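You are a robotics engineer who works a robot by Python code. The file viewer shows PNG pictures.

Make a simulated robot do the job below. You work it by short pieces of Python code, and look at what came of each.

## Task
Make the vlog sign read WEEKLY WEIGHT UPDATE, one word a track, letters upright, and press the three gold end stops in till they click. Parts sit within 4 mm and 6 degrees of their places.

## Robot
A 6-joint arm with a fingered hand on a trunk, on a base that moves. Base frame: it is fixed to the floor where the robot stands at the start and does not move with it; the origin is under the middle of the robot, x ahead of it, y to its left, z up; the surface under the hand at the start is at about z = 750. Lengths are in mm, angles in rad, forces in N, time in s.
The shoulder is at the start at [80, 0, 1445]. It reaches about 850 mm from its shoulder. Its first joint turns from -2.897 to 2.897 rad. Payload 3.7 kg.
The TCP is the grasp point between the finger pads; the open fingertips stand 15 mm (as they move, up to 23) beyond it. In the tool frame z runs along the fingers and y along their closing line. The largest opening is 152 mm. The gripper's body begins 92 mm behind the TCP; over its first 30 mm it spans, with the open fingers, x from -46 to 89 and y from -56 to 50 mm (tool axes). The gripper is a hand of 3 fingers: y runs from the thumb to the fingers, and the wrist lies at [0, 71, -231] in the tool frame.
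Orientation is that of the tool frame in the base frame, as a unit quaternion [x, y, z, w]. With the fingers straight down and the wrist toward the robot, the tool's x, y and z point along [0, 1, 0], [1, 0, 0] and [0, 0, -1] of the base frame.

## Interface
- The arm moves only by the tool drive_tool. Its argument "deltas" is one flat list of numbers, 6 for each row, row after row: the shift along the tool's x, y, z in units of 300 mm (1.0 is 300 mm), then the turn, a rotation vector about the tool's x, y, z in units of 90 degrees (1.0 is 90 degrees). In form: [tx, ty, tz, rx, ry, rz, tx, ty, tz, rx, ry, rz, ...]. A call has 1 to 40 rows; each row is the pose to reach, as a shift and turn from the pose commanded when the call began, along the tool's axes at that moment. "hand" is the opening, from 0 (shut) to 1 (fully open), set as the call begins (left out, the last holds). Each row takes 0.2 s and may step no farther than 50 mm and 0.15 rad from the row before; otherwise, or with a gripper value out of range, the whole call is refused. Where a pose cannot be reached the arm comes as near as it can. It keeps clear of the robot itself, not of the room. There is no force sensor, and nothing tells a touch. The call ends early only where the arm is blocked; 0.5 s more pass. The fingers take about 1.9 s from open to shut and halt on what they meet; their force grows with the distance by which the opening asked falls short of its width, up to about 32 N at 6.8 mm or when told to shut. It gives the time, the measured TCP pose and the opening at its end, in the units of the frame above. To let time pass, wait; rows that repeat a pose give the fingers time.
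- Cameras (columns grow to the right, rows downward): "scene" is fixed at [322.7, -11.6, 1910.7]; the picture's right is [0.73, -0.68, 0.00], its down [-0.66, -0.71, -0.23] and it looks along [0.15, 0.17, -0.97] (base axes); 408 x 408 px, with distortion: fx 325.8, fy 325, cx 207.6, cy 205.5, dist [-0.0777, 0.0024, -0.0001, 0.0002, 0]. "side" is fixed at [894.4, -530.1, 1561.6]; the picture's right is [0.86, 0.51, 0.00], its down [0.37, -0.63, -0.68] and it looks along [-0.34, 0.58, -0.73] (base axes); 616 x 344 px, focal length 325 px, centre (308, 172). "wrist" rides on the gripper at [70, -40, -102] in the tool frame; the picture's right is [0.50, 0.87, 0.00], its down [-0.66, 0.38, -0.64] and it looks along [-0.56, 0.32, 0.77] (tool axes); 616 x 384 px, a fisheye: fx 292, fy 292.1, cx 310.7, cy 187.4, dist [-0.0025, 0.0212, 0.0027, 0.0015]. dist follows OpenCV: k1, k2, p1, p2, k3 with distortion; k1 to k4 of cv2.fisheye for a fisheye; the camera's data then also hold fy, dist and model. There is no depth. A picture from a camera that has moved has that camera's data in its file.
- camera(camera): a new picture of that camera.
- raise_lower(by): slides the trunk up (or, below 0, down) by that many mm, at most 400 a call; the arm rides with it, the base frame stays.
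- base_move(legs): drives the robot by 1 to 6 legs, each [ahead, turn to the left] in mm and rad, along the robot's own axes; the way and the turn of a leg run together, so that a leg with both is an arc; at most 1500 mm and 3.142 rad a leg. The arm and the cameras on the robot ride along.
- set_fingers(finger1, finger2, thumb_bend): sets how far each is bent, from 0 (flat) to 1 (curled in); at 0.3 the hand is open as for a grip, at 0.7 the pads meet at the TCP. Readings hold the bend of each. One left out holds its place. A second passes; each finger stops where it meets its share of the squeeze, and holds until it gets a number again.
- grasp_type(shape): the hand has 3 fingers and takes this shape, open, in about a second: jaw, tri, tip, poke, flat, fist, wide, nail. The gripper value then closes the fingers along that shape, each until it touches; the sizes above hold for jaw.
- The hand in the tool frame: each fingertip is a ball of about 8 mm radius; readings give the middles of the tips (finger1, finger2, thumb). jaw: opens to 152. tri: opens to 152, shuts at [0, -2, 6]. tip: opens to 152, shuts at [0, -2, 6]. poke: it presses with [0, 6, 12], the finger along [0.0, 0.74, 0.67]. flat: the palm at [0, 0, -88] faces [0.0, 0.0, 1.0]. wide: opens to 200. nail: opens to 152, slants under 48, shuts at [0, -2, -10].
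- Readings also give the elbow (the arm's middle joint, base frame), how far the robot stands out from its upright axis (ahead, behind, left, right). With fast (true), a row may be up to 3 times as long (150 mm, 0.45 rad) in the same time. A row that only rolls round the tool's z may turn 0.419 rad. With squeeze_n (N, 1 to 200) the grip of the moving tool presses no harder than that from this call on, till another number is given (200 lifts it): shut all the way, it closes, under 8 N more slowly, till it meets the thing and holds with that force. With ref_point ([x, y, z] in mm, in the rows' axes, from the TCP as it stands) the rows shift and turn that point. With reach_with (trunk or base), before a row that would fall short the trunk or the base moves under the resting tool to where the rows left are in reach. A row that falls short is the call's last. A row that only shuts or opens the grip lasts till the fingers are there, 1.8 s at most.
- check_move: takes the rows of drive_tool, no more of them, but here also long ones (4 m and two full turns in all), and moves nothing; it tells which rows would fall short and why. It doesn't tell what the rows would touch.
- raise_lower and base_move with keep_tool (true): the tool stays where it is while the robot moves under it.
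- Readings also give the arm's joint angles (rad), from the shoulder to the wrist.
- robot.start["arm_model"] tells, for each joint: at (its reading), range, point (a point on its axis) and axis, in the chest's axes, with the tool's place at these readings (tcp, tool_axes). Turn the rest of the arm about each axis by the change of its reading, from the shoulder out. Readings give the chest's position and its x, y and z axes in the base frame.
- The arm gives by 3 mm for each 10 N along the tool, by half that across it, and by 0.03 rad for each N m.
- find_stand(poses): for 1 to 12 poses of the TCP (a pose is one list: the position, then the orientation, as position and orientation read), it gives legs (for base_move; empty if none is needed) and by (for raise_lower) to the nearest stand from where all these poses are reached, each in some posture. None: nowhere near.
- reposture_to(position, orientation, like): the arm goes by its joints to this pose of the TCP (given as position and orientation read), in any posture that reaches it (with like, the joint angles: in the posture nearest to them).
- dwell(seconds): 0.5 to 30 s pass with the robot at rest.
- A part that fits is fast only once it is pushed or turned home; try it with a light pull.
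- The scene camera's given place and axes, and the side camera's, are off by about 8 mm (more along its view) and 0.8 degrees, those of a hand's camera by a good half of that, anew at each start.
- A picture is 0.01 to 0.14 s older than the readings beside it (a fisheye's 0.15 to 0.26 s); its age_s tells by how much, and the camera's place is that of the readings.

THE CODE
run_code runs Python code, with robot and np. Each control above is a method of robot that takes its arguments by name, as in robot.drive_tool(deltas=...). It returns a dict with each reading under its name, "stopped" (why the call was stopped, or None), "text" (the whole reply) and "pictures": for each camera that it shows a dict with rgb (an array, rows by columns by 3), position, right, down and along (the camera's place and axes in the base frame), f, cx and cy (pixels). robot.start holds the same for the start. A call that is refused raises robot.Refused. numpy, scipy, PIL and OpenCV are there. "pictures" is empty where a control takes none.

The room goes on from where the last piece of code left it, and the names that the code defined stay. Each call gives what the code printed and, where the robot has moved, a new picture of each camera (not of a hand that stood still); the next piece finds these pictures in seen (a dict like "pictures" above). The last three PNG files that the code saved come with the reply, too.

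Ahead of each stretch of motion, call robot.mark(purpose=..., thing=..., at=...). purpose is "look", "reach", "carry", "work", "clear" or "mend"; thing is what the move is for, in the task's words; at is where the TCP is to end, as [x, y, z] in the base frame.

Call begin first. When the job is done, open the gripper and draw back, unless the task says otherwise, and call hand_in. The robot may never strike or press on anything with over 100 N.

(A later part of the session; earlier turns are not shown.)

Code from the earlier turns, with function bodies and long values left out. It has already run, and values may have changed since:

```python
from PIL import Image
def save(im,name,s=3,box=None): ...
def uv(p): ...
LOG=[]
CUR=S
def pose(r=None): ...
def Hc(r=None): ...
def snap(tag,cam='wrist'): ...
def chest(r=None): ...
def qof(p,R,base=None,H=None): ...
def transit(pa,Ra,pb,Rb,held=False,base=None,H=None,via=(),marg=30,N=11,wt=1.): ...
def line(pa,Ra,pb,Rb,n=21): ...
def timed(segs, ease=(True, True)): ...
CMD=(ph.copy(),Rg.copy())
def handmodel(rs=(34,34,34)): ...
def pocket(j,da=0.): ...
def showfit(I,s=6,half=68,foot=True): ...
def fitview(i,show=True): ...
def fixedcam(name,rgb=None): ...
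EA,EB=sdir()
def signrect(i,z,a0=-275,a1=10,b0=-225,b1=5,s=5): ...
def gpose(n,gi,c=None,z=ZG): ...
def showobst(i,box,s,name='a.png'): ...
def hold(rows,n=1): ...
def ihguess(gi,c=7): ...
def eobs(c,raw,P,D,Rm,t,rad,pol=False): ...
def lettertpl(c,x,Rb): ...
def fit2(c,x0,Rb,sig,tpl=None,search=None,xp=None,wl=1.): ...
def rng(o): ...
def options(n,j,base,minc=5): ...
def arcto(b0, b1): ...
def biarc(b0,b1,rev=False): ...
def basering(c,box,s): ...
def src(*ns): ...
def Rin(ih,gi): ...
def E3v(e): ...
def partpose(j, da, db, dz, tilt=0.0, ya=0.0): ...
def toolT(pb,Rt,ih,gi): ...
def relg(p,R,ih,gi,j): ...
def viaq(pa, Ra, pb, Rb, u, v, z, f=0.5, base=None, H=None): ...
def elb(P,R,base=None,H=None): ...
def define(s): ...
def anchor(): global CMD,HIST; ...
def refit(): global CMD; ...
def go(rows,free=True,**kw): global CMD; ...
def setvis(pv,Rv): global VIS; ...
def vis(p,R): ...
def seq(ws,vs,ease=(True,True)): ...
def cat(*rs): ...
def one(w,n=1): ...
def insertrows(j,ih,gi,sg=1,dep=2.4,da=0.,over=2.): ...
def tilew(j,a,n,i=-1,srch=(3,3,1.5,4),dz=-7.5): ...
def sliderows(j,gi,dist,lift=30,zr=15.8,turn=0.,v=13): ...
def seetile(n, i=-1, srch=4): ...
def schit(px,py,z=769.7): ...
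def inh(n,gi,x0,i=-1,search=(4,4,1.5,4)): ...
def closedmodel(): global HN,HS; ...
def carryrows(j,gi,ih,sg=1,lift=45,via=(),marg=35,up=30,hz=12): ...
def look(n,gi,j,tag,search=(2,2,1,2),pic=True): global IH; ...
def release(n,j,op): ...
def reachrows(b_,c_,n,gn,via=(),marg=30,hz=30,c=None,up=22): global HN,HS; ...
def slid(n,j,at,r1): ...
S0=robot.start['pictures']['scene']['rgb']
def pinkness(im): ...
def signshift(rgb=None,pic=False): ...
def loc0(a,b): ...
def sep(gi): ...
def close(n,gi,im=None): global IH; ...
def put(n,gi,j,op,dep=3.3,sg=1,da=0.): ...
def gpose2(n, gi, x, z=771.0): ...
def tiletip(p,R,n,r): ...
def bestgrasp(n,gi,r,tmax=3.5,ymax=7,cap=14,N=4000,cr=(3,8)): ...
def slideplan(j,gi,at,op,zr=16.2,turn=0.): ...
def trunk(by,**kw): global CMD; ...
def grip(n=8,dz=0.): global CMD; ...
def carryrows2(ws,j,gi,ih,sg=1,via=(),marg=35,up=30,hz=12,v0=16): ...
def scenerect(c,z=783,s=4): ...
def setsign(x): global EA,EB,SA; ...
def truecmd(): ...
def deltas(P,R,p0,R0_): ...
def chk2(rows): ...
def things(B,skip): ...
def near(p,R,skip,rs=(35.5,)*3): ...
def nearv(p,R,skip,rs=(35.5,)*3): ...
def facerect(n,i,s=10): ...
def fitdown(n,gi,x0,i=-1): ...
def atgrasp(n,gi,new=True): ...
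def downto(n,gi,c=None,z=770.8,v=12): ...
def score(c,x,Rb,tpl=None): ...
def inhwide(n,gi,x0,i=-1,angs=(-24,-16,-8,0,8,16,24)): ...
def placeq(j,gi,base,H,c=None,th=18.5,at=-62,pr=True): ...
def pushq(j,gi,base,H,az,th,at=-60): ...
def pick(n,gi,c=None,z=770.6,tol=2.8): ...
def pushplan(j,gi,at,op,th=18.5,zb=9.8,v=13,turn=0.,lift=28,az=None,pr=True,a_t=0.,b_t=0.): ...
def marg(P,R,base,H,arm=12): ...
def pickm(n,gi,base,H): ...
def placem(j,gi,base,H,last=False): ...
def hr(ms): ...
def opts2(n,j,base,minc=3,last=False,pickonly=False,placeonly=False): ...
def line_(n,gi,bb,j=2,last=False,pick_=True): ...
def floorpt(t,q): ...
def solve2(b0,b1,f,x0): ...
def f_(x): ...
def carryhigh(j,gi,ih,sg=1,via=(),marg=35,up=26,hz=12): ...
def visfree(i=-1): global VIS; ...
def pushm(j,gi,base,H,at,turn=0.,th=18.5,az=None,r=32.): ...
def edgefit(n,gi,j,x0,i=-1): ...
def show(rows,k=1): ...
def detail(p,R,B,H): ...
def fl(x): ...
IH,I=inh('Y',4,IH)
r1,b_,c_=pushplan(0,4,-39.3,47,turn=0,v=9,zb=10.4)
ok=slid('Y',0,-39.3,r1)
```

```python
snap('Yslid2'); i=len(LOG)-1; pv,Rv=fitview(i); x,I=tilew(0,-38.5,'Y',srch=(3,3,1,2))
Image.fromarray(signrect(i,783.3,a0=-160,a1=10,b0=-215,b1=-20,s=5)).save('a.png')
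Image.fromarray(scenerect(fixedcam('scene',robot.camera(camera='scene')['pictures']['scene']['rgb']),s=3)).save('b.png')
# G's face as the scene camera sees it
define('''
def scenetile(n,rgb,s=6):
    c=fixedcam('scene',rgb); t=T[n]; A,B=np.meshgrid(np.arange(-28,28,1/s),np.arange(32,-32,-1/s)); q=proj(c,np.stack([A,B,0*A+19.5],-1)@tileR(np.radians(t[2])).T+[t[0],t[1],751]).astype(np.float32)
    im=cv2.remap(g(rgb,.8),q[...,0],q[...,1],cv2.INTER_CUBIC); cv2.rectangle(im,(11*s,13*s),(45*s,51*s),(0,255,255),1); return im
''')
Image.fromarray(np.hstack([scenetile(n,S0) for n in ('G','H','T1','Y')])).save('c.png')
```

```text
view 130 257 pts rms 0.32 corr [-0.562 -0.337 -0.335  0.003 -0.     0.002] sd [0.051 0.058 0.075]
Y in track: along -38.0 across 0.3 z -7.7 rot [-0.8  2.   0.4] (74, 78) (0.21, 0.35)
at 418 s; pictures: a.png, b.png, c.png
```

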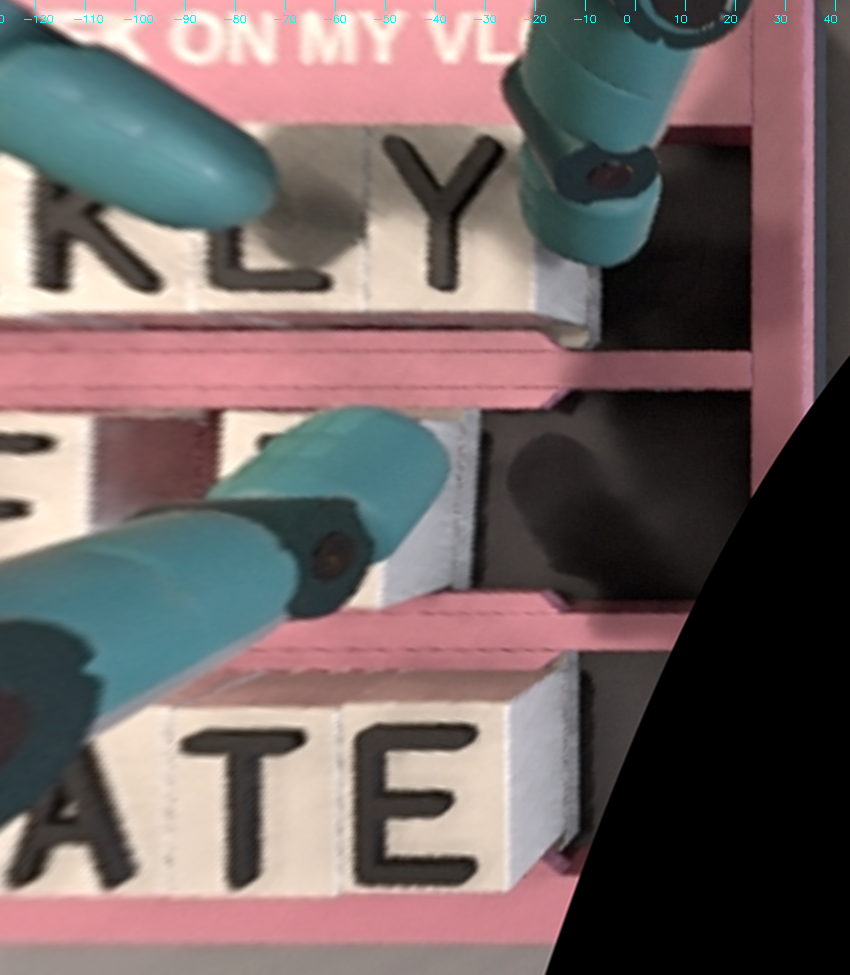

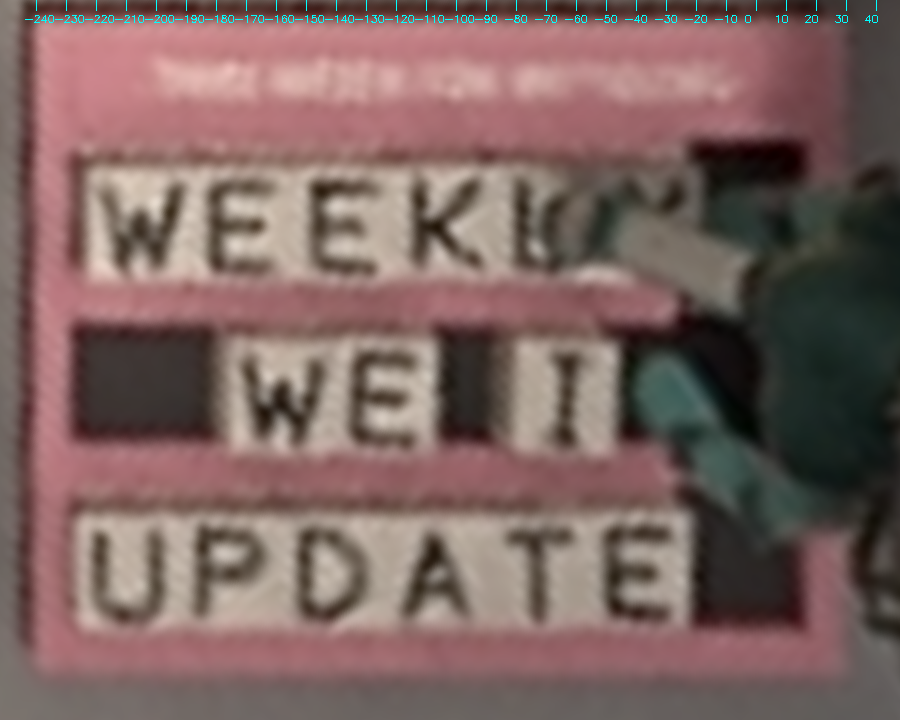

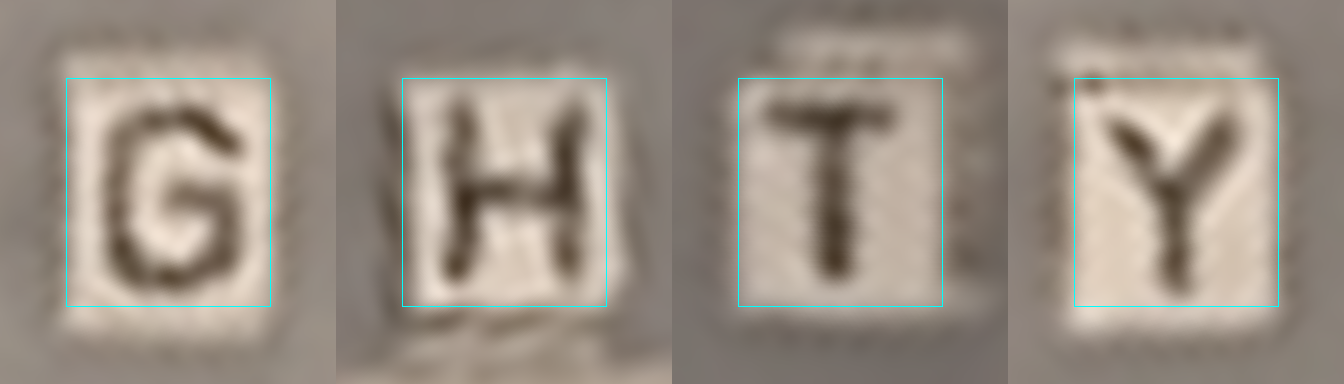

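```python
HS,HN=handmodel((35,35,35)); BL=chest()
pg,Rg=gpose('G',4,z=771); print(near(pg,Rg,'G'))
for H in (1250,1258,1265,1272,1280): print(H,detail(pg,Rg,BL,H),detail(pg+[0,0,30],Rg,BL,H),detail(pg+[0,0,55],Rg,BL,H))
HG=1268; dH=Hc()-HG
ex=(b_[0]-EA*2.6,b_[1]); cl=(ex[0]+EA*4+[0,0,28],ex[1]); ap=(pg+[0,0,30+dH],Rg)
P,RR=transit(*cl,*ap,via=[viaq(*cl,*ap,*v) for v in [(540,620,880,.5),(430,500,1020,.9),(290,420,1095,1.)]],marg=45,N=13)
rows=hold(timed([(*line(*ex,*cl),20),(P,RR,45)])); pathclr(rows,False); show(rows); chk2(rows)
for dz in np.linspace(0,dH,6): print(detail(ap[0]-[0,0,dz],Rg,BL,Hc()-dz))
```

```text
1250 (0.59, 0.62, 17, 4, 26, 'f1_-16', 2.2) (0.72, 0.79, 11, 4, 30, 'f1_5', 2.28) (0.67, 0.89, 10, 4, 40, 'f1_5', 2.33)
1258 (0.52, 0.56, 27, 4, 26, 'f1_-16', 2.17) (0.72, 0.75, 18, 4, 30, 'f1_5', 2.26) (0.69, 0.86, 17, 4, 40, 'f1_5', 2.32)
1265 (0.45, 0.49, 38, 4, 26, 'f1_-16', 2.13) (0.68, 0.72, 26, 4, 30, 'f1_5', 2.24) (0.7, 0.84, 23, 4, 40, 'f1_5', 2.3)
1272 (0.35, 0.38, 53, 4, 26, 'f1_-16', 2.08) (0.64, 0.68, 33, 5, 30, 'f1_5', 2.22) (0.71, 0.81, 29, 5, 40, 'f1_5', 2.29)
1280 None (0.59, 0.62, 41, 5, 30, 'f1_5', 2.2) (0.73, 0.77, 35, 5, 40, 'f1_5', 2.27)
transit: clearance [ 20.  52.  86. 116. 118.  94.  55.  46.  50. 100. 139.] min 20 max tilt 19 z [ 827.  889.  961. 1049. 1069. 1002.] q6 1.01>2.24 lim 0.05
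   ok lim 0.05 card 44 (row 22, f2_5); floor 6 (row 0, f2_5)
[[581, 752, 814, 78, -58, 19, 39, 98], [580, 751, 829, 77, -62, 18, 34, 101], [576, 739, 835, 71, -65, 17, 31, 102], [570, 723, 844, 62, -68, 16, 28, 104], [564, 707, 854, 52, -68, 14, 25, 106], [557, 690, 863, 43, -64, 13, 22, 108], [550, 672, 873, 36, -59, 12, 19, 111], [542, 654, 883, 30, -51, 11, 16, 114], [534, 636, 894, 28, -43, 10, 13, 118], [526, 617, 905, 27, -34, 10, 11, 123], [516, 598, 917, 30, -25, 9, 9, 129], [506, 578, 929, 36, -17, 9, 8, 135], [495, 558, 942, 44, -11, 9, 7, 142], [483, 538, 955, 54, -5, 9, 6, 150], [469, 516, 970, 68, -1, 9, 6, 158], [454, 494, 986, 85, 0, 9, 5, 167], [436, 472, 1003, 104, -1, 9, 5, 176], [417, 449, 1021, 126, -4, 8, 5, 186], [395, 426, 1040, 150, -11, 8, 5, 196], [368, 403, 1059, 177, -22, 7, 5, 205], [337, 380, 1073, 203, -37, 6, 6, 213], [302, 358, 1079, 224, -54, 5, 10, 218], [265, 336, 1076, 241, -72, 3, 17, 220], [227, 315, 1065, 255, -89, 2, 27, 221], [189, 296, 1050, 268, -106, 1, 40, 221], [152, 277, 1033, 282, -125, 0, 55, 222], [118, 260, 1016, 296, -143, 0, 74, 223], [96, 252, 1006, 306, -155, 0, 74, 223], [86, 249, 1002, 310, -161, 0, 66, 224], [86, 249, 1002, 310, -161, 0, 66, 224]]
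30 rows: every row is in reach
(0.66, 0.7, 191, 6, 139, 'f1_5', 2.24)
(0.66, 0.7, 155, 6, 119, 'f1_5', 2.24)
(0.66, 0.7, 121, 6, 100, 'f1_5', 2.24)
(0.66, 0.7, 91, 6, 80, 'f1_5', 2.24)
(0.66, 0.7, 58, 5, 51, 'f1_5', 2.24)
(0.66, 0.7, 29, 4, 30, 'f1_5', 2.24)
at 418 s; pictures: scene, wrist, side
```

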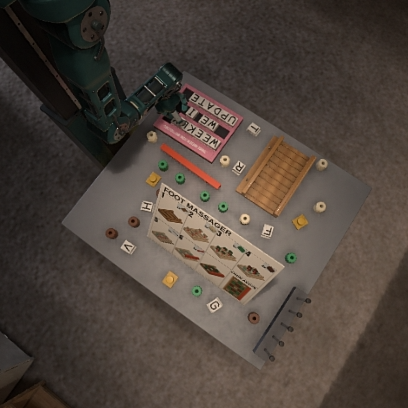

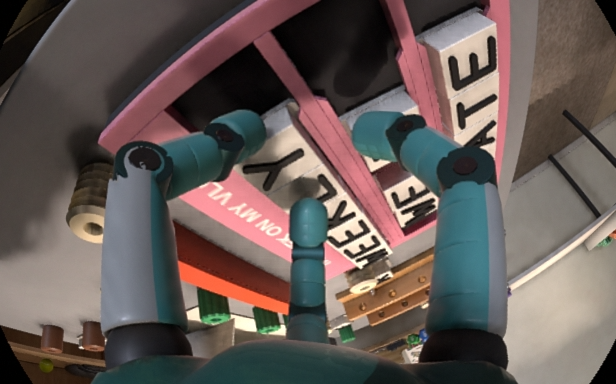

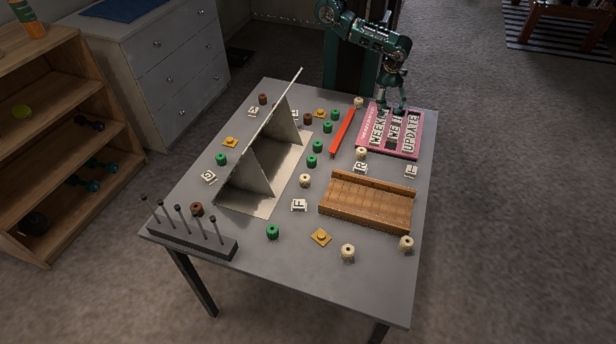

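```python
HG=1284; dH=Hc()-HG; ap=(pg+[0,0,30+dH],Rg)
P,RR=transit(*cl,*ap,via=[viaq(*cl,*ap,*v) for v in [(540,620,880,.5),(430,500,1020,.9),(290,420,1095,1.)]],marg=45,N=13)
rows=hold(timed([(*line(*ex,*cl),20),(P,RR,45)])); pathclr(rows,False)
assert chk2(rows)
r=go(one(ex,2),free=False); snap('Yend'); pv,Rv=fitview(-1); x,I=tilew(0,-40.5,'Y',srch=(3,3,1,2)); x=signshift()
robot.mark(purpose='reach',thing='letter G',at=[float(x) for x in pg])
r=go(rows,hand=50.5/152,squeeze_n=200)
snap('Ghigh'); showobst(len(LOG)-1,[120,40,500,340],3); print(dH)
```

```text
transit: clearance [ 20.  53.  86. 115. 118.  93.  55.  45.  50.  99. 132.] min 20 max tilt 19 z [ 827.  889.  960. 1050. 1065.  986.] q6 1.01>2.18 lim 0.05
   ok lim 0.05 card 44 (row 22, f2_5); floor 6 (row 0, f2_5)
30 rows: every row is in reach
t 418.8 stop None p [652.7 495.  800.9] yaw 311.89 tilt 18.98 grip 45.7 H 1468.7 q [-1.531 -0.258  0.     1.625  0.304 -1.578  0.965]
  off the aim [0.6 0.5 1.6] now off command [0.6 0.5 1.6] [-0.3  -0.09  0.09]
view 131 263 pts rms 0.36 corr [ 0.652  0.176 -0.152  0.003  0.     0.001] sd [0.051 0.058 0.074]
Y in track: along -39.2 across -1.4 z -6.3 rot [-1.7  2.2 -0.2] (75, 75) (0.22, 0.45)
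sign shift since start: along -4.6 across 2.2 turn 0.74 deg
t 425.1 stop None p [259.3 -88.7 988.6] yaw 109.70 tilt 0.41 grip 49.3 H 1468.7 q [ 0.614  0.867  0.     0.623  0.555 -1.019  2.196]
  off the aim [-1.3  1.3  2.9] now off command [-0.5  0.5  1.3] [ 0.   -0.3  -0.24]
184.70000000000005
at 425 s; pictures: scene, wrist, side, a.png
```

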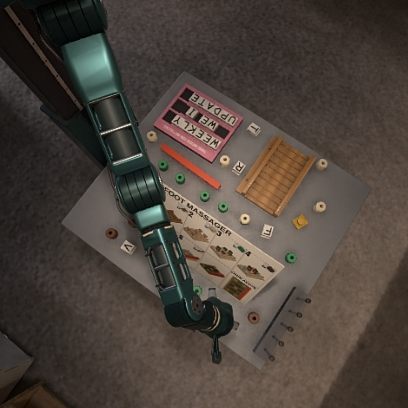

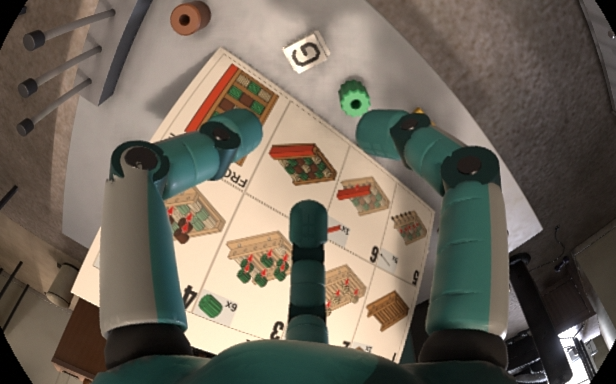

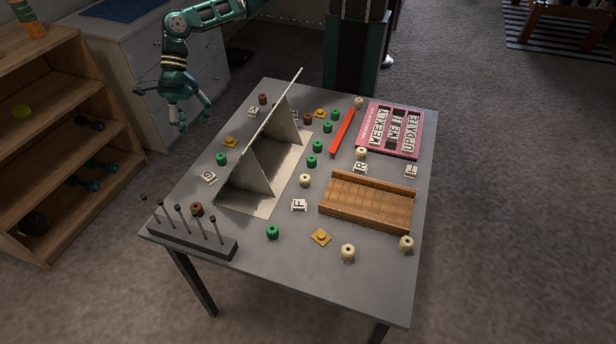

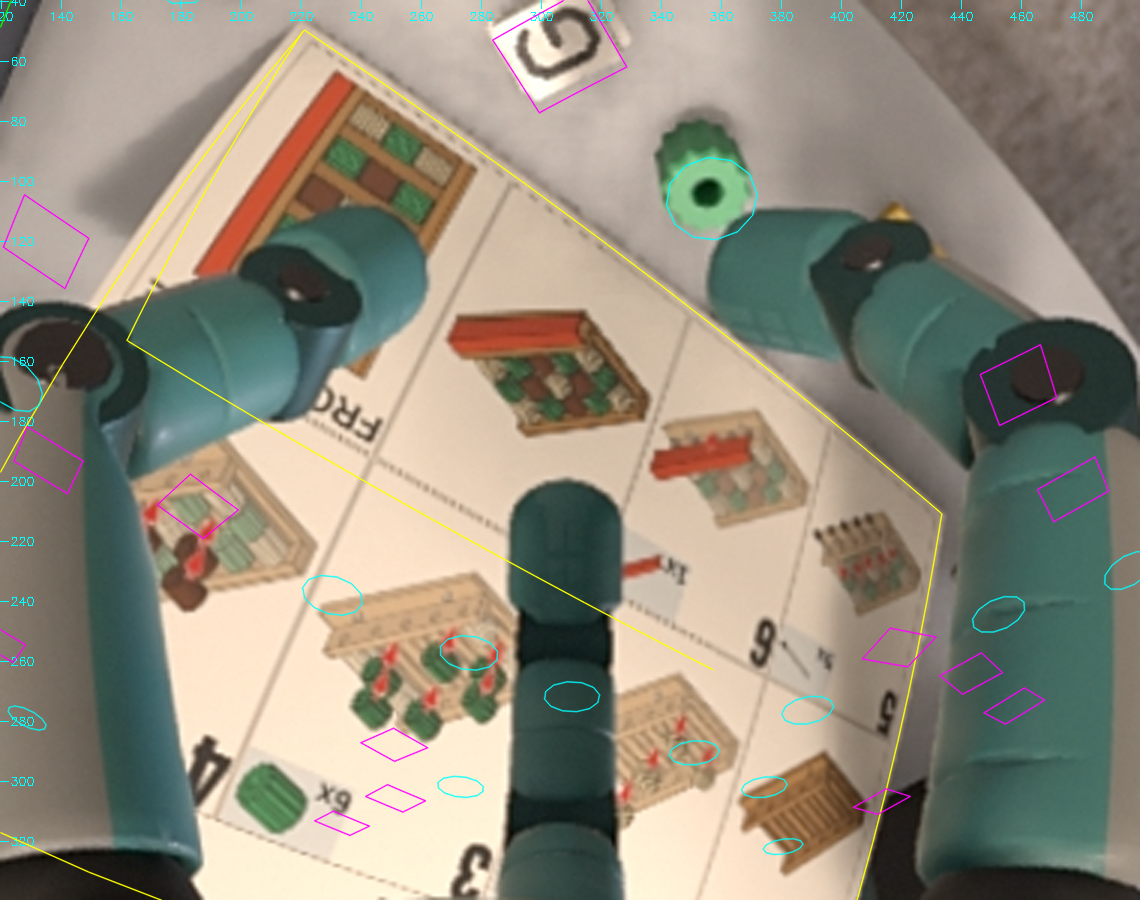

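```python
r=trunk(-186)
snap('Ghov'); x,I=seetile('G',srch=5); Image.fromarray(np.hstack([showfit(I,4,65),facerect('G',len(LOG)-1)])).save('b.png')
cd=snap('Gside','side'); save(cd['rgb'],'a.png',4,box=(160,0,380,200)); print(detail(*pose(),chest(),Hc()),CUR['elbow'],uv(np.array(CUR['elbow'][:2])))
```

```text
t 427.8 stop None p [261.2 -88.9 803.5] yaw 109.81 tilt 0.32 grip 49.3 H 1284.0 q [ 0.613  0.866  0.     0.621  0.555 -1.018  2.194]
  off the aim [1.4 0.3 2.2]
G at [265.939 -92.925 751.195] up 349.0 moved [-0.561 -1.925] [16 19 21 12] rms 0.28
   all edges [265.948 -92.681 751.06 ] up 348.7 (100, 0) (0.24, 0)
G at [265.936 -92.929 751.203] up 349.0 moved [-0.013 -0.248] [16 19 21 12] rms 0.28
   letter box -12.9 11.0 -15.1 16.0 centroid -1.53 -0.04
(0.58, 0.62, 44, 5, 30, 'f1_5', 2.19) [338.4, 218.5, 1091.2] [220.811 537.714]
at 428 s; pictures: scene, wrist, side, b.png, a.png
```

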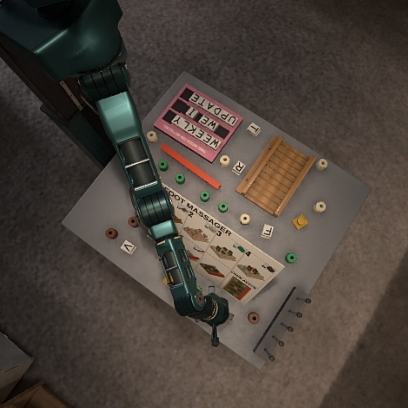

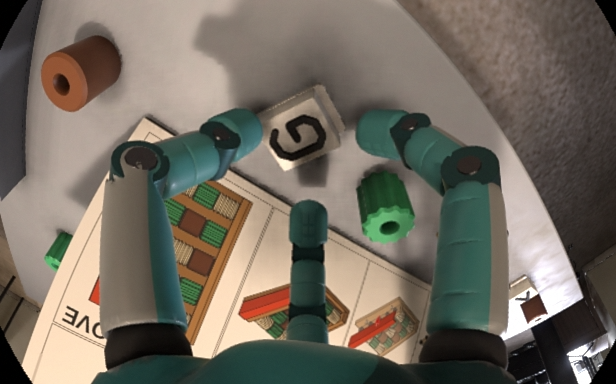

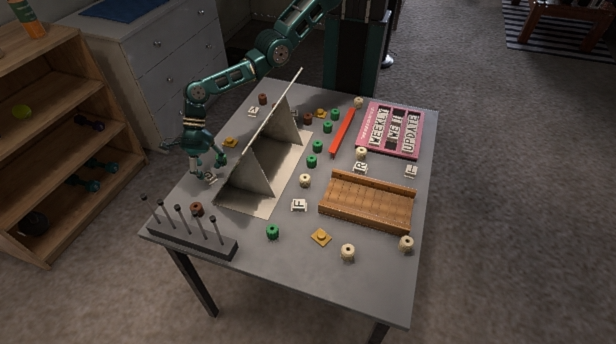

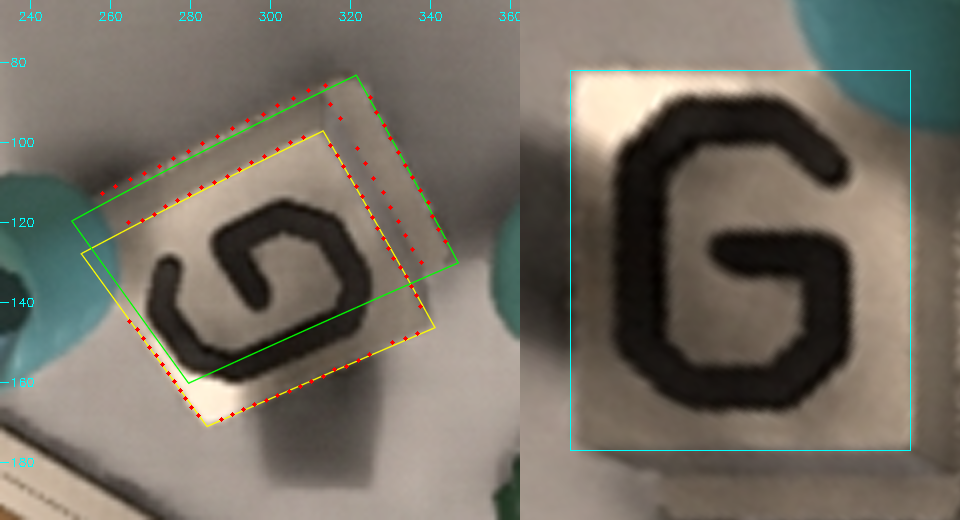

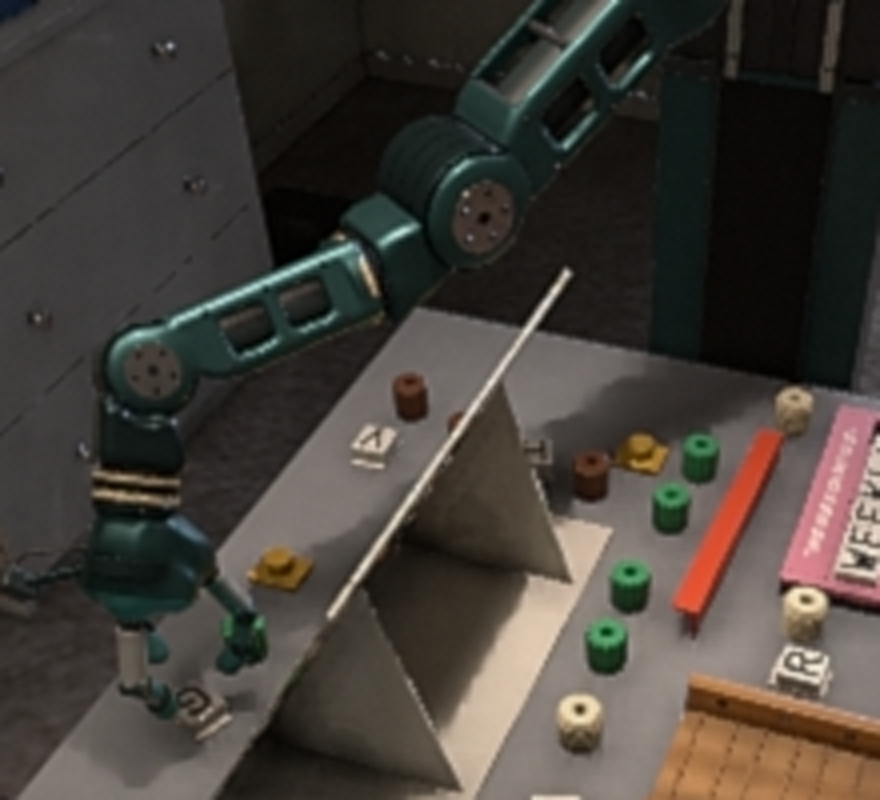

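```python
pg,Rg=gpose('G',4,z=770.6); t=vis(pg,Rg); t=((t[0]+pg)/2,t[1]); print(t[0],pg,CMD[0],pose()[0])
up=26.
r=go(one((t[0]+[0,0,up],t[1]),2)); p,R=pose(); print('xy off',p[:2]-pg[:2])
assert np.abs(p[:2]-pg[:2]).max()<2.8
r=trunk(770.6-p[2]); x,I=atgrasp('G',4); im=showfit(I,4,70); Image.fromarray(im).save('b.png'); print(x[:3]-ihguess(4,6)[:3])
```

```text
[259.973 -91.694 769.962] [260.064 -91.509 770.6  ] [260.298 -89.164 802.196] [261.2 -88.9 803.5]
t 428.4 stop None p [258.8 -90.9 798.5] yaw 108.76 tilt 0.11 grip 49.3 H 1284.0 q [ 0.606  0.888  0.     0.555  0.55  -0.969  2.192]
  off the aim [-1.2  0.8  2.5] now off command [-0.7  0.6  2.1] [ 0.24 -0.05 -0.07]
xy off [-1.264  0.609]
t 429.4 stop None p [259.7 -88.8 768.7] yaw 108.76 tilt 0.16 grip 49.3 H 1255.9 q [ 0.607  0.888  0.     0.555  0.55  -0.969  2.192]
  off the aim [0.2 2.7 0.2]
in hand frame [-4.531 -4.157 18.134] [-0.1 -0.5 -0.4] expected [-4.731 -4.978 18.376] (88, 0) (0.18, 0) 107
[ 0.665 -1.157 -1.366]
at 429 s; pictures: scene, wrist, side, b.png
```

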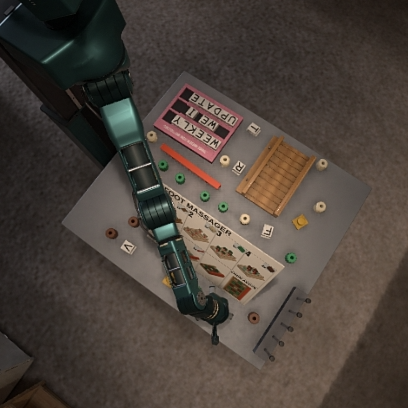

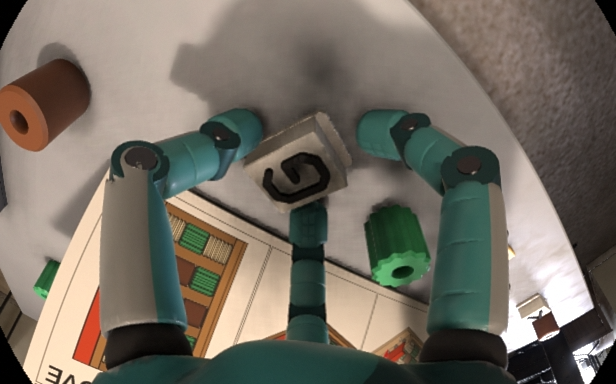

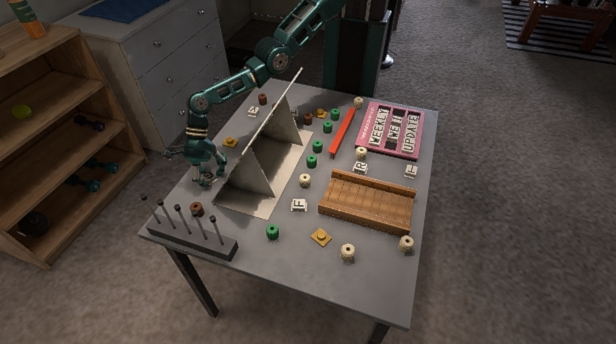

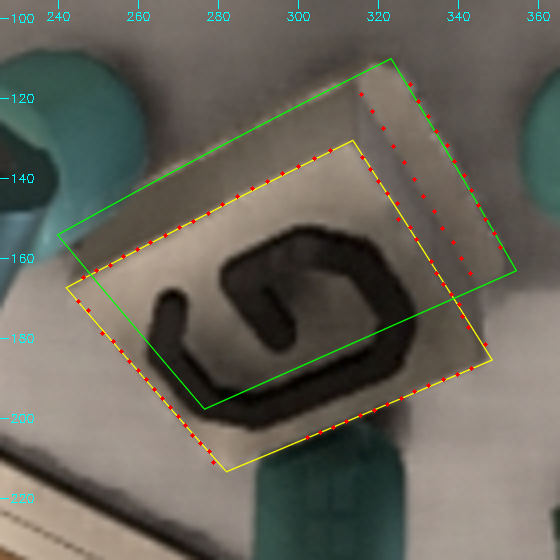

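```python
ok=close('G',4,im,dz=1.8); print(ok)
```

```text
t 430.3 stop None p [258.5 -91.2 772.6] yaw 108.76 tilt 0.11 grip 34.5 H 1255.9 q [ 0.607  0.887  0.     0.567  0.546 -0.977  2.199]
  off the aim [-1.1 -0.2  2.2] now off command [-1.1 -0.2  2.2] [ 0.19 -0.07 -0.06]
tips [[18.9, 11.0, 8.4], [-23.6, 13.8, 6.3], [0.2, -28.0, 5.7]] [0.62, 0.6, 0.6]
  waiting [[12.1, 7.0, 6.9], [-23.6, 13.6, 6.6], [0.1, -29.1, 6.1]] sep 48.8
  waiting [[4.9, 3.1, 5.8], [-23.6, 13.6, 6.6], [0.2, -27.7, 5.6]] sep 47.7
held: [-16.732 -10.004  20.34 ] [-0.4 -0.9 -0.6] (61, 106) (0.2, 0.17)
True
at 431 s; pictures: scene, wrist, side, b.png
```

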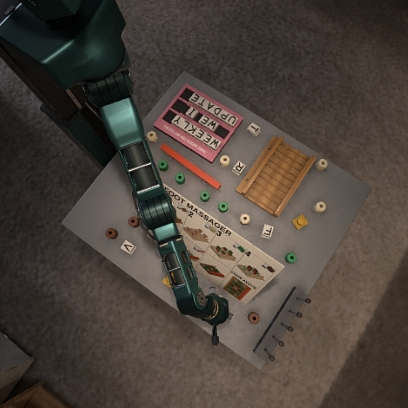

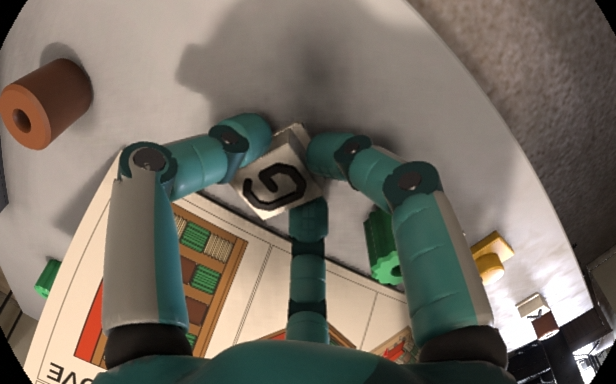

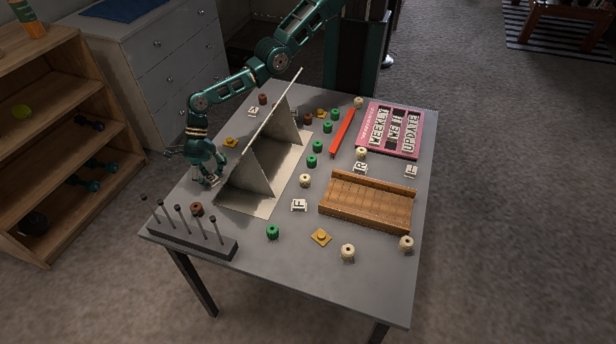

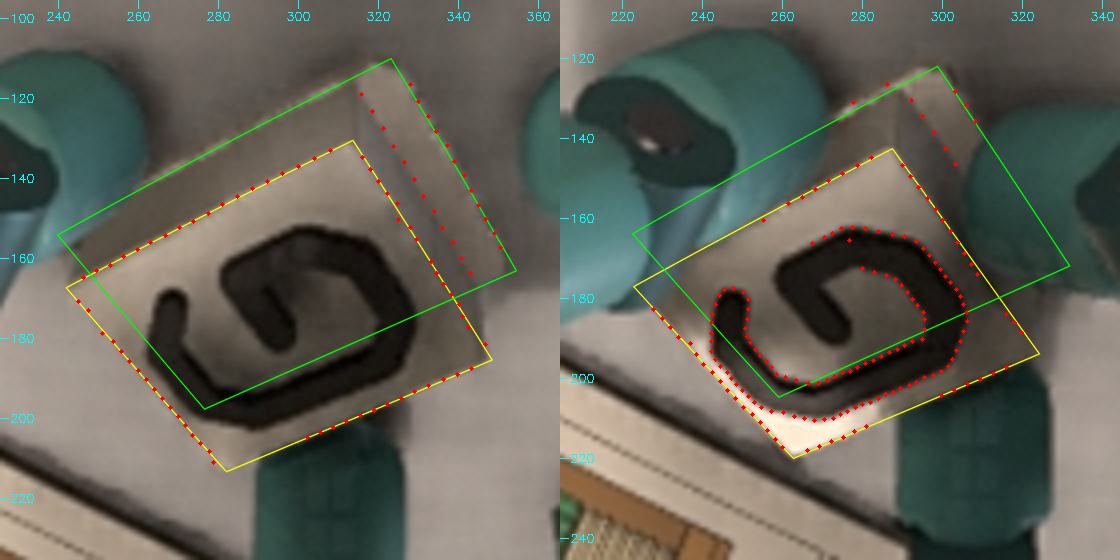

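```python
robot.mark(purpose='carry',thing='letter G',at=[float(x) for x in pocket(1)+[0,0,15]])
r=trunk(212); print(r['fingertips'])
snap('Gup'); IH,I=inh('G',4,IH); Image.fromarray(showfit(I,5,80)).save('b.png')
rows=carryN(1,4,IH,-1,[(290,380,1105,0),(450,480,1020,.1),(590,640,880,.6)],marg=45,N=13); pathclr(rows); show(rows); chk2(rows)
for dz,tl in((0,-7),(-3.5,0)):
    p,R=toolT(*partpose(1,0,0,dz,tl),IH,4); print(qof(p,R).round(2),(qof(p+[0,0,1],R)-qof(p,R)).round(4))
```

```text
t 434.8 stop None p [259.8 -91.2 982.7] yaw 108.76 tilt 0.11 grip 27.9 H 1466.8 q [ 0.607  0.881  0.     0.581  0.545 -0.984  2.203]
  off the aim [ 0.2 -0.2  0.3]
[[4.3, 1.8, 5.0], [-22.3, 13.0, 6.1], [0.2, -27.1, 6.0]]
held: [-17.61  -11.214  19.409] [-0.9  0.1 -0.1] (47, 107) (0.26, 0.23)
transit: clearance [133.  93.  49.  45.  66. 108. 131. 119.  86.  55.  26.] min 26 max tilt 7 z [ 982. 1074. 1052.  962.  891.  832.] q6 2.20>0.89 lim 0.05
   ok lim 0.05 card 44 (row 7, held); floor -0 (row 29, held)
[[94, 249, 989, 310, -158, 0, 64, 220], [115, 255, 1003, 301, -147, 1, 80, 220], [146, 268, 1025, 289, -132, 1, 60, 220], [181, 283, 1048, 278, -116, 1, 43, 220], [217, 299, 1067, 268, -100, 1, 30, 220], [255, 317, 1080, 258, -83, 2, 19, 220], [294, 337, 1085, 244, -65, 3, 11, 219], [333, 358, 1081, 226, -46, 5, 7, 216], [368, 380, 1069, 203, -30, 6, 5, 211], [399, 404, 1050, 178, -16, 6, 5, 202], [425, 428, 1031, 153, -7, 7, 5, 193], [448, 452, 1012, 131, -1, 6, 5, 184], [469, 475, 995, 112, 1, 6, 5, 176], [488, 499, 979, 95, 2, 6, 5, 167], [504, 522, 964, 82, 0, 6, 5, 160], [519, 545, 950, 71, -3, 5, 5, 152], [533, 567, 937, 64, -6, 5, 5, 146], [547, 589, 925, 59, -11, 4, 6, 140], [559, 611, 914, 57, -15, 4, 7, 134], [570, 633, 903, 57, -19, 4, 8, 128], [582, 655, 892, 59, -21, 4, 9,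 123], [592, 676, 882, 63, -21, 4, 10, 118], [603, 698, 872, 67, -19, 4, 12, 113], [613, 720, 862, 72, -15, 5, 13, 108], [623, 741, 852, 77, -8, 5, 15, 103], [633, 761, 843, 81, 2, 6, 17, 97], [641, 779, 835, 82, 12, 6, 18, 92], [645, 789, 830, 83, 18, 7, 20, 89], [645, 789, 817, 83, 22, 7, 24, 86], [645, 789, 806, 84, 25, 7, 28, 84], [645, 789, 806, 84, 25, 7, 28, 84]]
31 rows: every row is in reach
[-1.42 -0.02  0.    1.34  0.55 -1.68  0.81] [ 0.    -0.001  0.     0.005  0.    -0.004  0.002]
[-1.44  0.09  0.    1.18  0.55 -1.73  0.86] [ 0.    -0.002  0.     0.006  0.    -0.004  0.002]
at 435 s; pictures: scene, wrist, side, b.png
```

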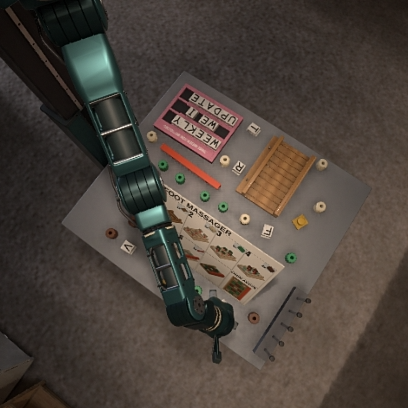

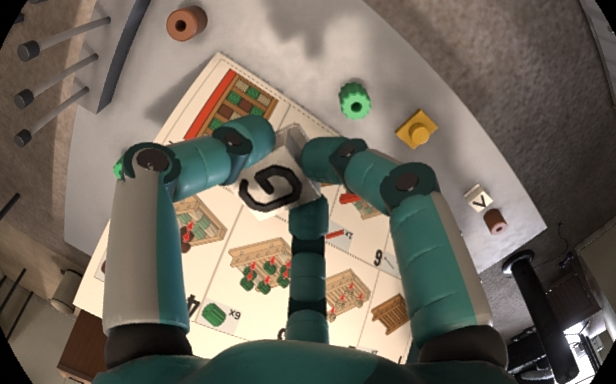

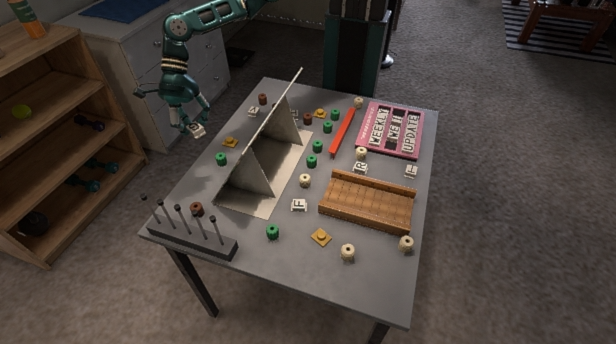

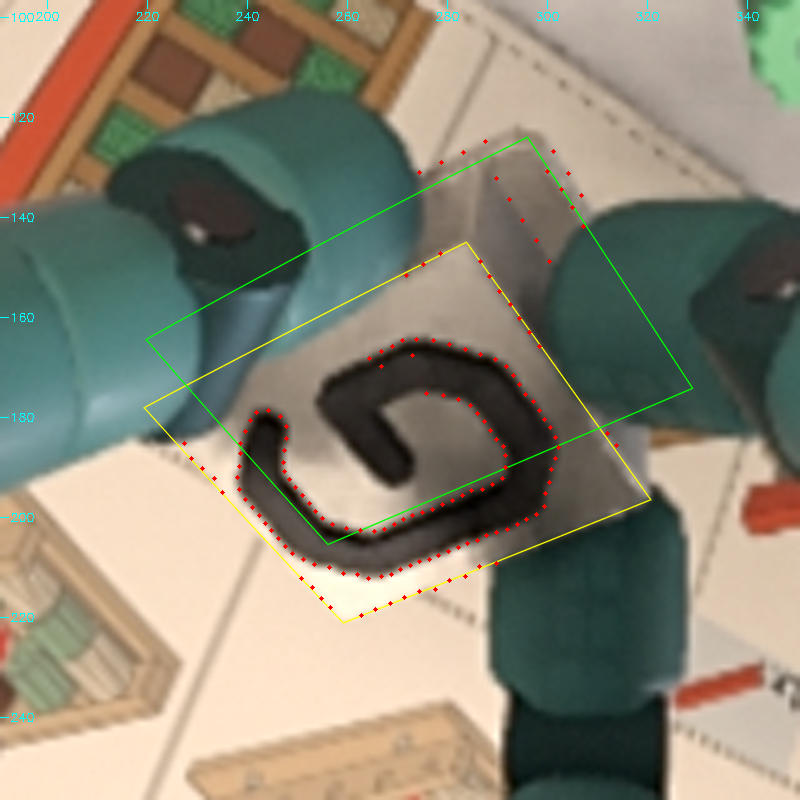

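```python
r=go(rows); print(r['fingertips'])
d=look('G',4,1,'hov')
```

```text
t 441.5 stop None p [705.  546.3 805.3] yaw 311.52 tilt 6.55 grip 28.7 H 1466.9 q [-1.428 -0.035  0.     1.405  0.559 -1.723  0.841]
  off the aim [-2.5  1.  -0.3] now off command [-1.2  0.2 -0. ] [-0.11 -0.04 -0.23]
[[3.5, 1.7, 4.8], [-21.9, 13.3, 4.3], [-0.6, -26.7, 5.2]]
view 138 314 pts rms 0.30 corr [ 1.84  -1.767 -0.401  0.005 -0.002  0.002] sd [0.082 0.056 0.131]
held: [-17.603 -11.462  18.681] [-1.  -0.6 -0.1] (49, 107) (0.17, 0.19)
part vs pocket: along -0.57 across -0.78 above rim 12.15 | rot about along -6.7 across 0.4 yaw 0.0 | TCP above rim 33.1
at 442 s; pictures: scene, wrist, side, b.png
```

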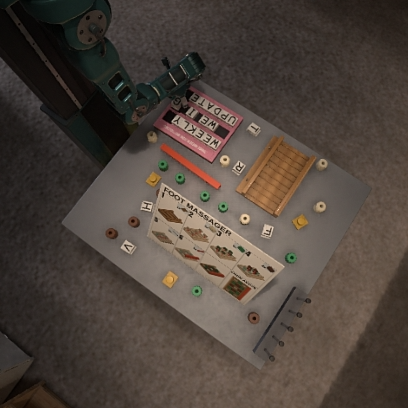

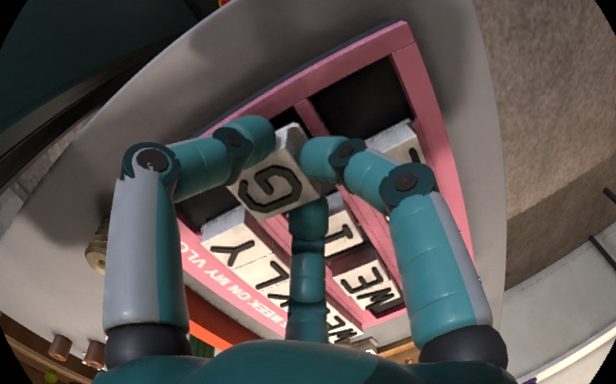

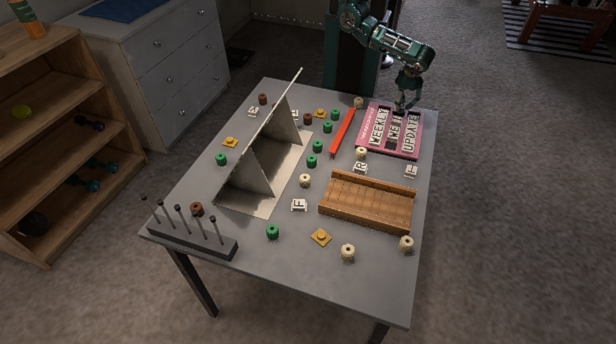

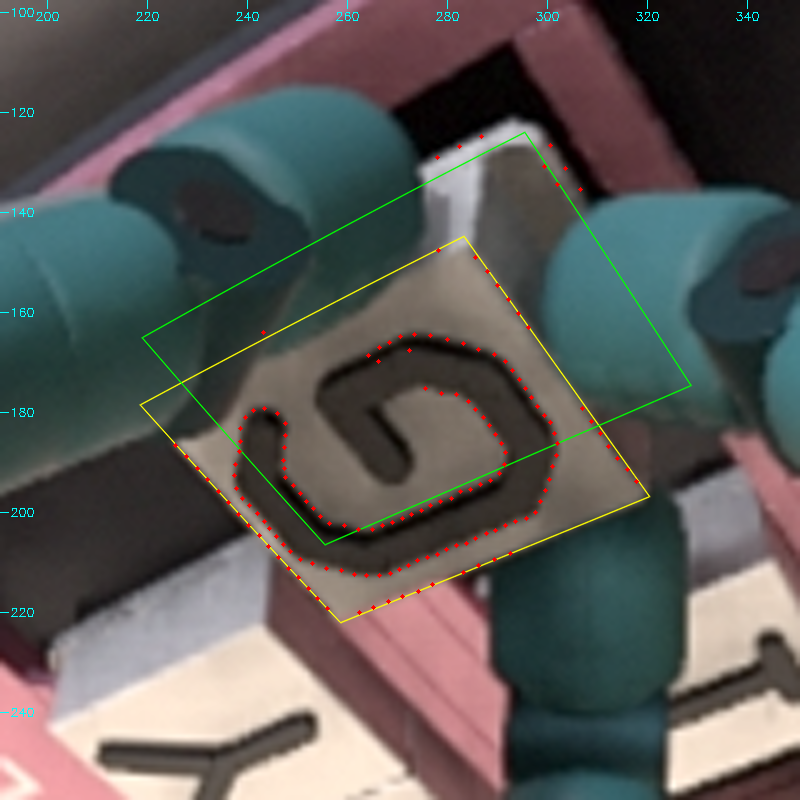

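```python
x=put('G',4,1,47,dep=3.6,sg=-1)
```

```text
t 444.0 stop None p [705.7 547.  786.5] yaw 311.59 tilt 1.15 grip 28.5 H 1466.8 q [-1.433  0.08   0.     1.18   0.553 -1.726  0.852]
  off the aim [-0.8  0.4 -0.7] now off command [-0.8  0.4 -0.7] [ 0.06 -0.   -0.2 ]
[[3.9, 1.7, 5.5], [-21.9, 13.3, 4.3], [-0.6, -26.7, 5.2]]
view 139 286 pts rms 0.21 corr [ 0.447 -0.368  0.517  0.003 -0.002  0.001] sd [0.055 0.08  0.098]
held: [-17.398 -11.277  18.901] [-1.8  0.3 -0.3] (46, 107) (0.26, 0.21)
part vs pocket: along 0.91 across 0.73 above rim -4.49 | rot about along -1.1 across 0.1 yaw 0.1 | TCP above rim 14.4
t 445.7 stop None p [705.5 546.9 786.5] yaw 311.59 tilt 1.15 grip 49.4 H 1466.8 q [-1.433  0.079  0.     1.182  0.553 -1.726  0.852]
  off the aim [-1.   0.3 -0.7] now off command [-1.   0.3 -0.7] [ 0.06 -0.   -0.2 ]
[[28.3, 15.3, 6.3], [-28.1, 16.1, 5.8], [0.1, -32.4, 6.1]]
view 140 269 pts rms 0.31 corr [ 0.519 -0.455  0.433  0.003 -0.002  0.001] sd [0.05  0.077 0.099]
G in track: along -0.1 across 1.2 z -8.2 rot [ 0.5  0.5 -0.3] (89, 107) (0.24, 0.21)
at 446 s; pictures: scene, wrist, side, b.png
```

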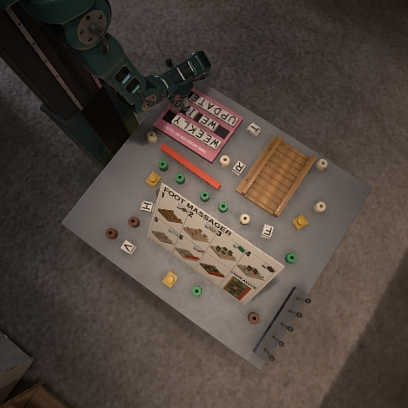

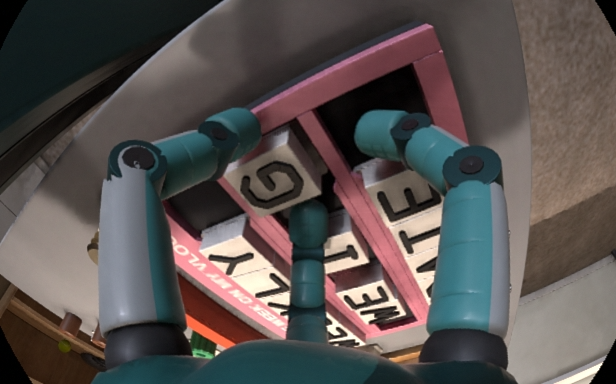

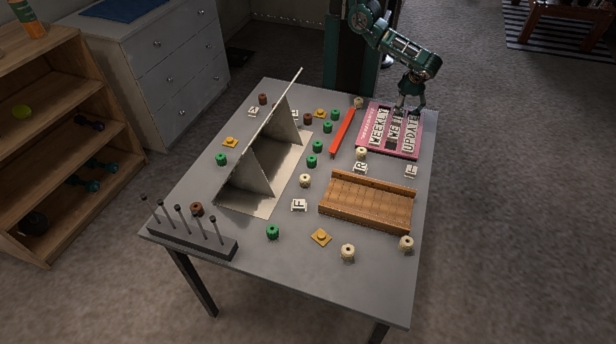

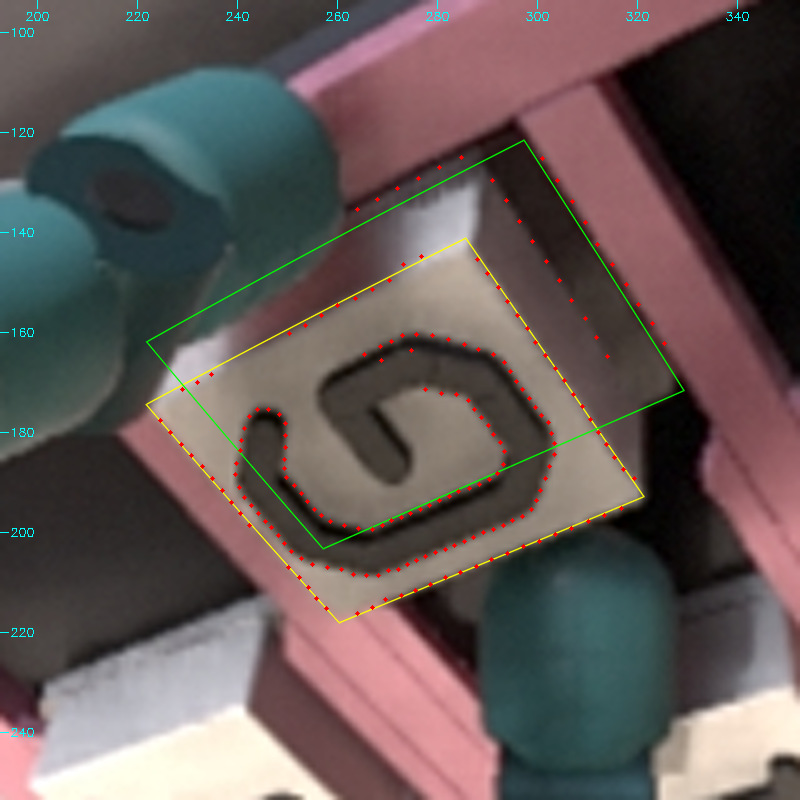

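```python
r1,b_,c_=pushplan(1,4,-72,48,turn=0,v=11,zb=10.2); assert chk2(r1)
robot.mark(purpose='work',thing='letter G',at=[float(x) for x in b_[0]])
ok=slid('G',1,-72,r1); print(ok); x=signshift()
```

```text
now [[-1, -52, 8], [-28, -4, 8], [27, -4, 9]]
    [[-1, -50, 16], [-28, -2, 16], [27, -3, 11]]
    [[0, -49, 21], [-27, -1, 21], [27, -1, 11]]
    [[1, -47, 26], [-26, 1, 26], [27, 0, 10]]
    [[-5, -47, 25], [-32, 1, 25], [21, 0, 10]]
    [[-73, -47, 25], [-101, 1, 25], [-47, 0, 10]]
12 rows: every row is in reach
t 448.3 stop None p [717.4 475.7 799.9] yaw 311.65 tilt 18.21 grip 48.9 H 1466.9 q [-1.408 -0.079  0.     1.461  0.286 -1.63   0.857]
  off the aim [1.6 0.  0.7] now off command [1.6 0.  0.7] [ 0.43  0.12 -0.28]
[[28.3, 15.3, 6.3], [-26.8, 15.9, 6.3], [0.1, -32.4, 6.1]]
view 141 304 pts rms 0.27 corr [-0.069 -0.516 -0.711  0.003 -0.001  0.001] sd [0.043 0.07  0.071]
G in track: along -70.6 across -1.3 z -6.3 rot [-1.4  1.   0.5] (78, 102) (0.29, 0.23)
True
sign shift since start: along -4.7 across 2.4 turn 0.69 deg
at 448 s; pictures: scene, wrist, side, c.png
```

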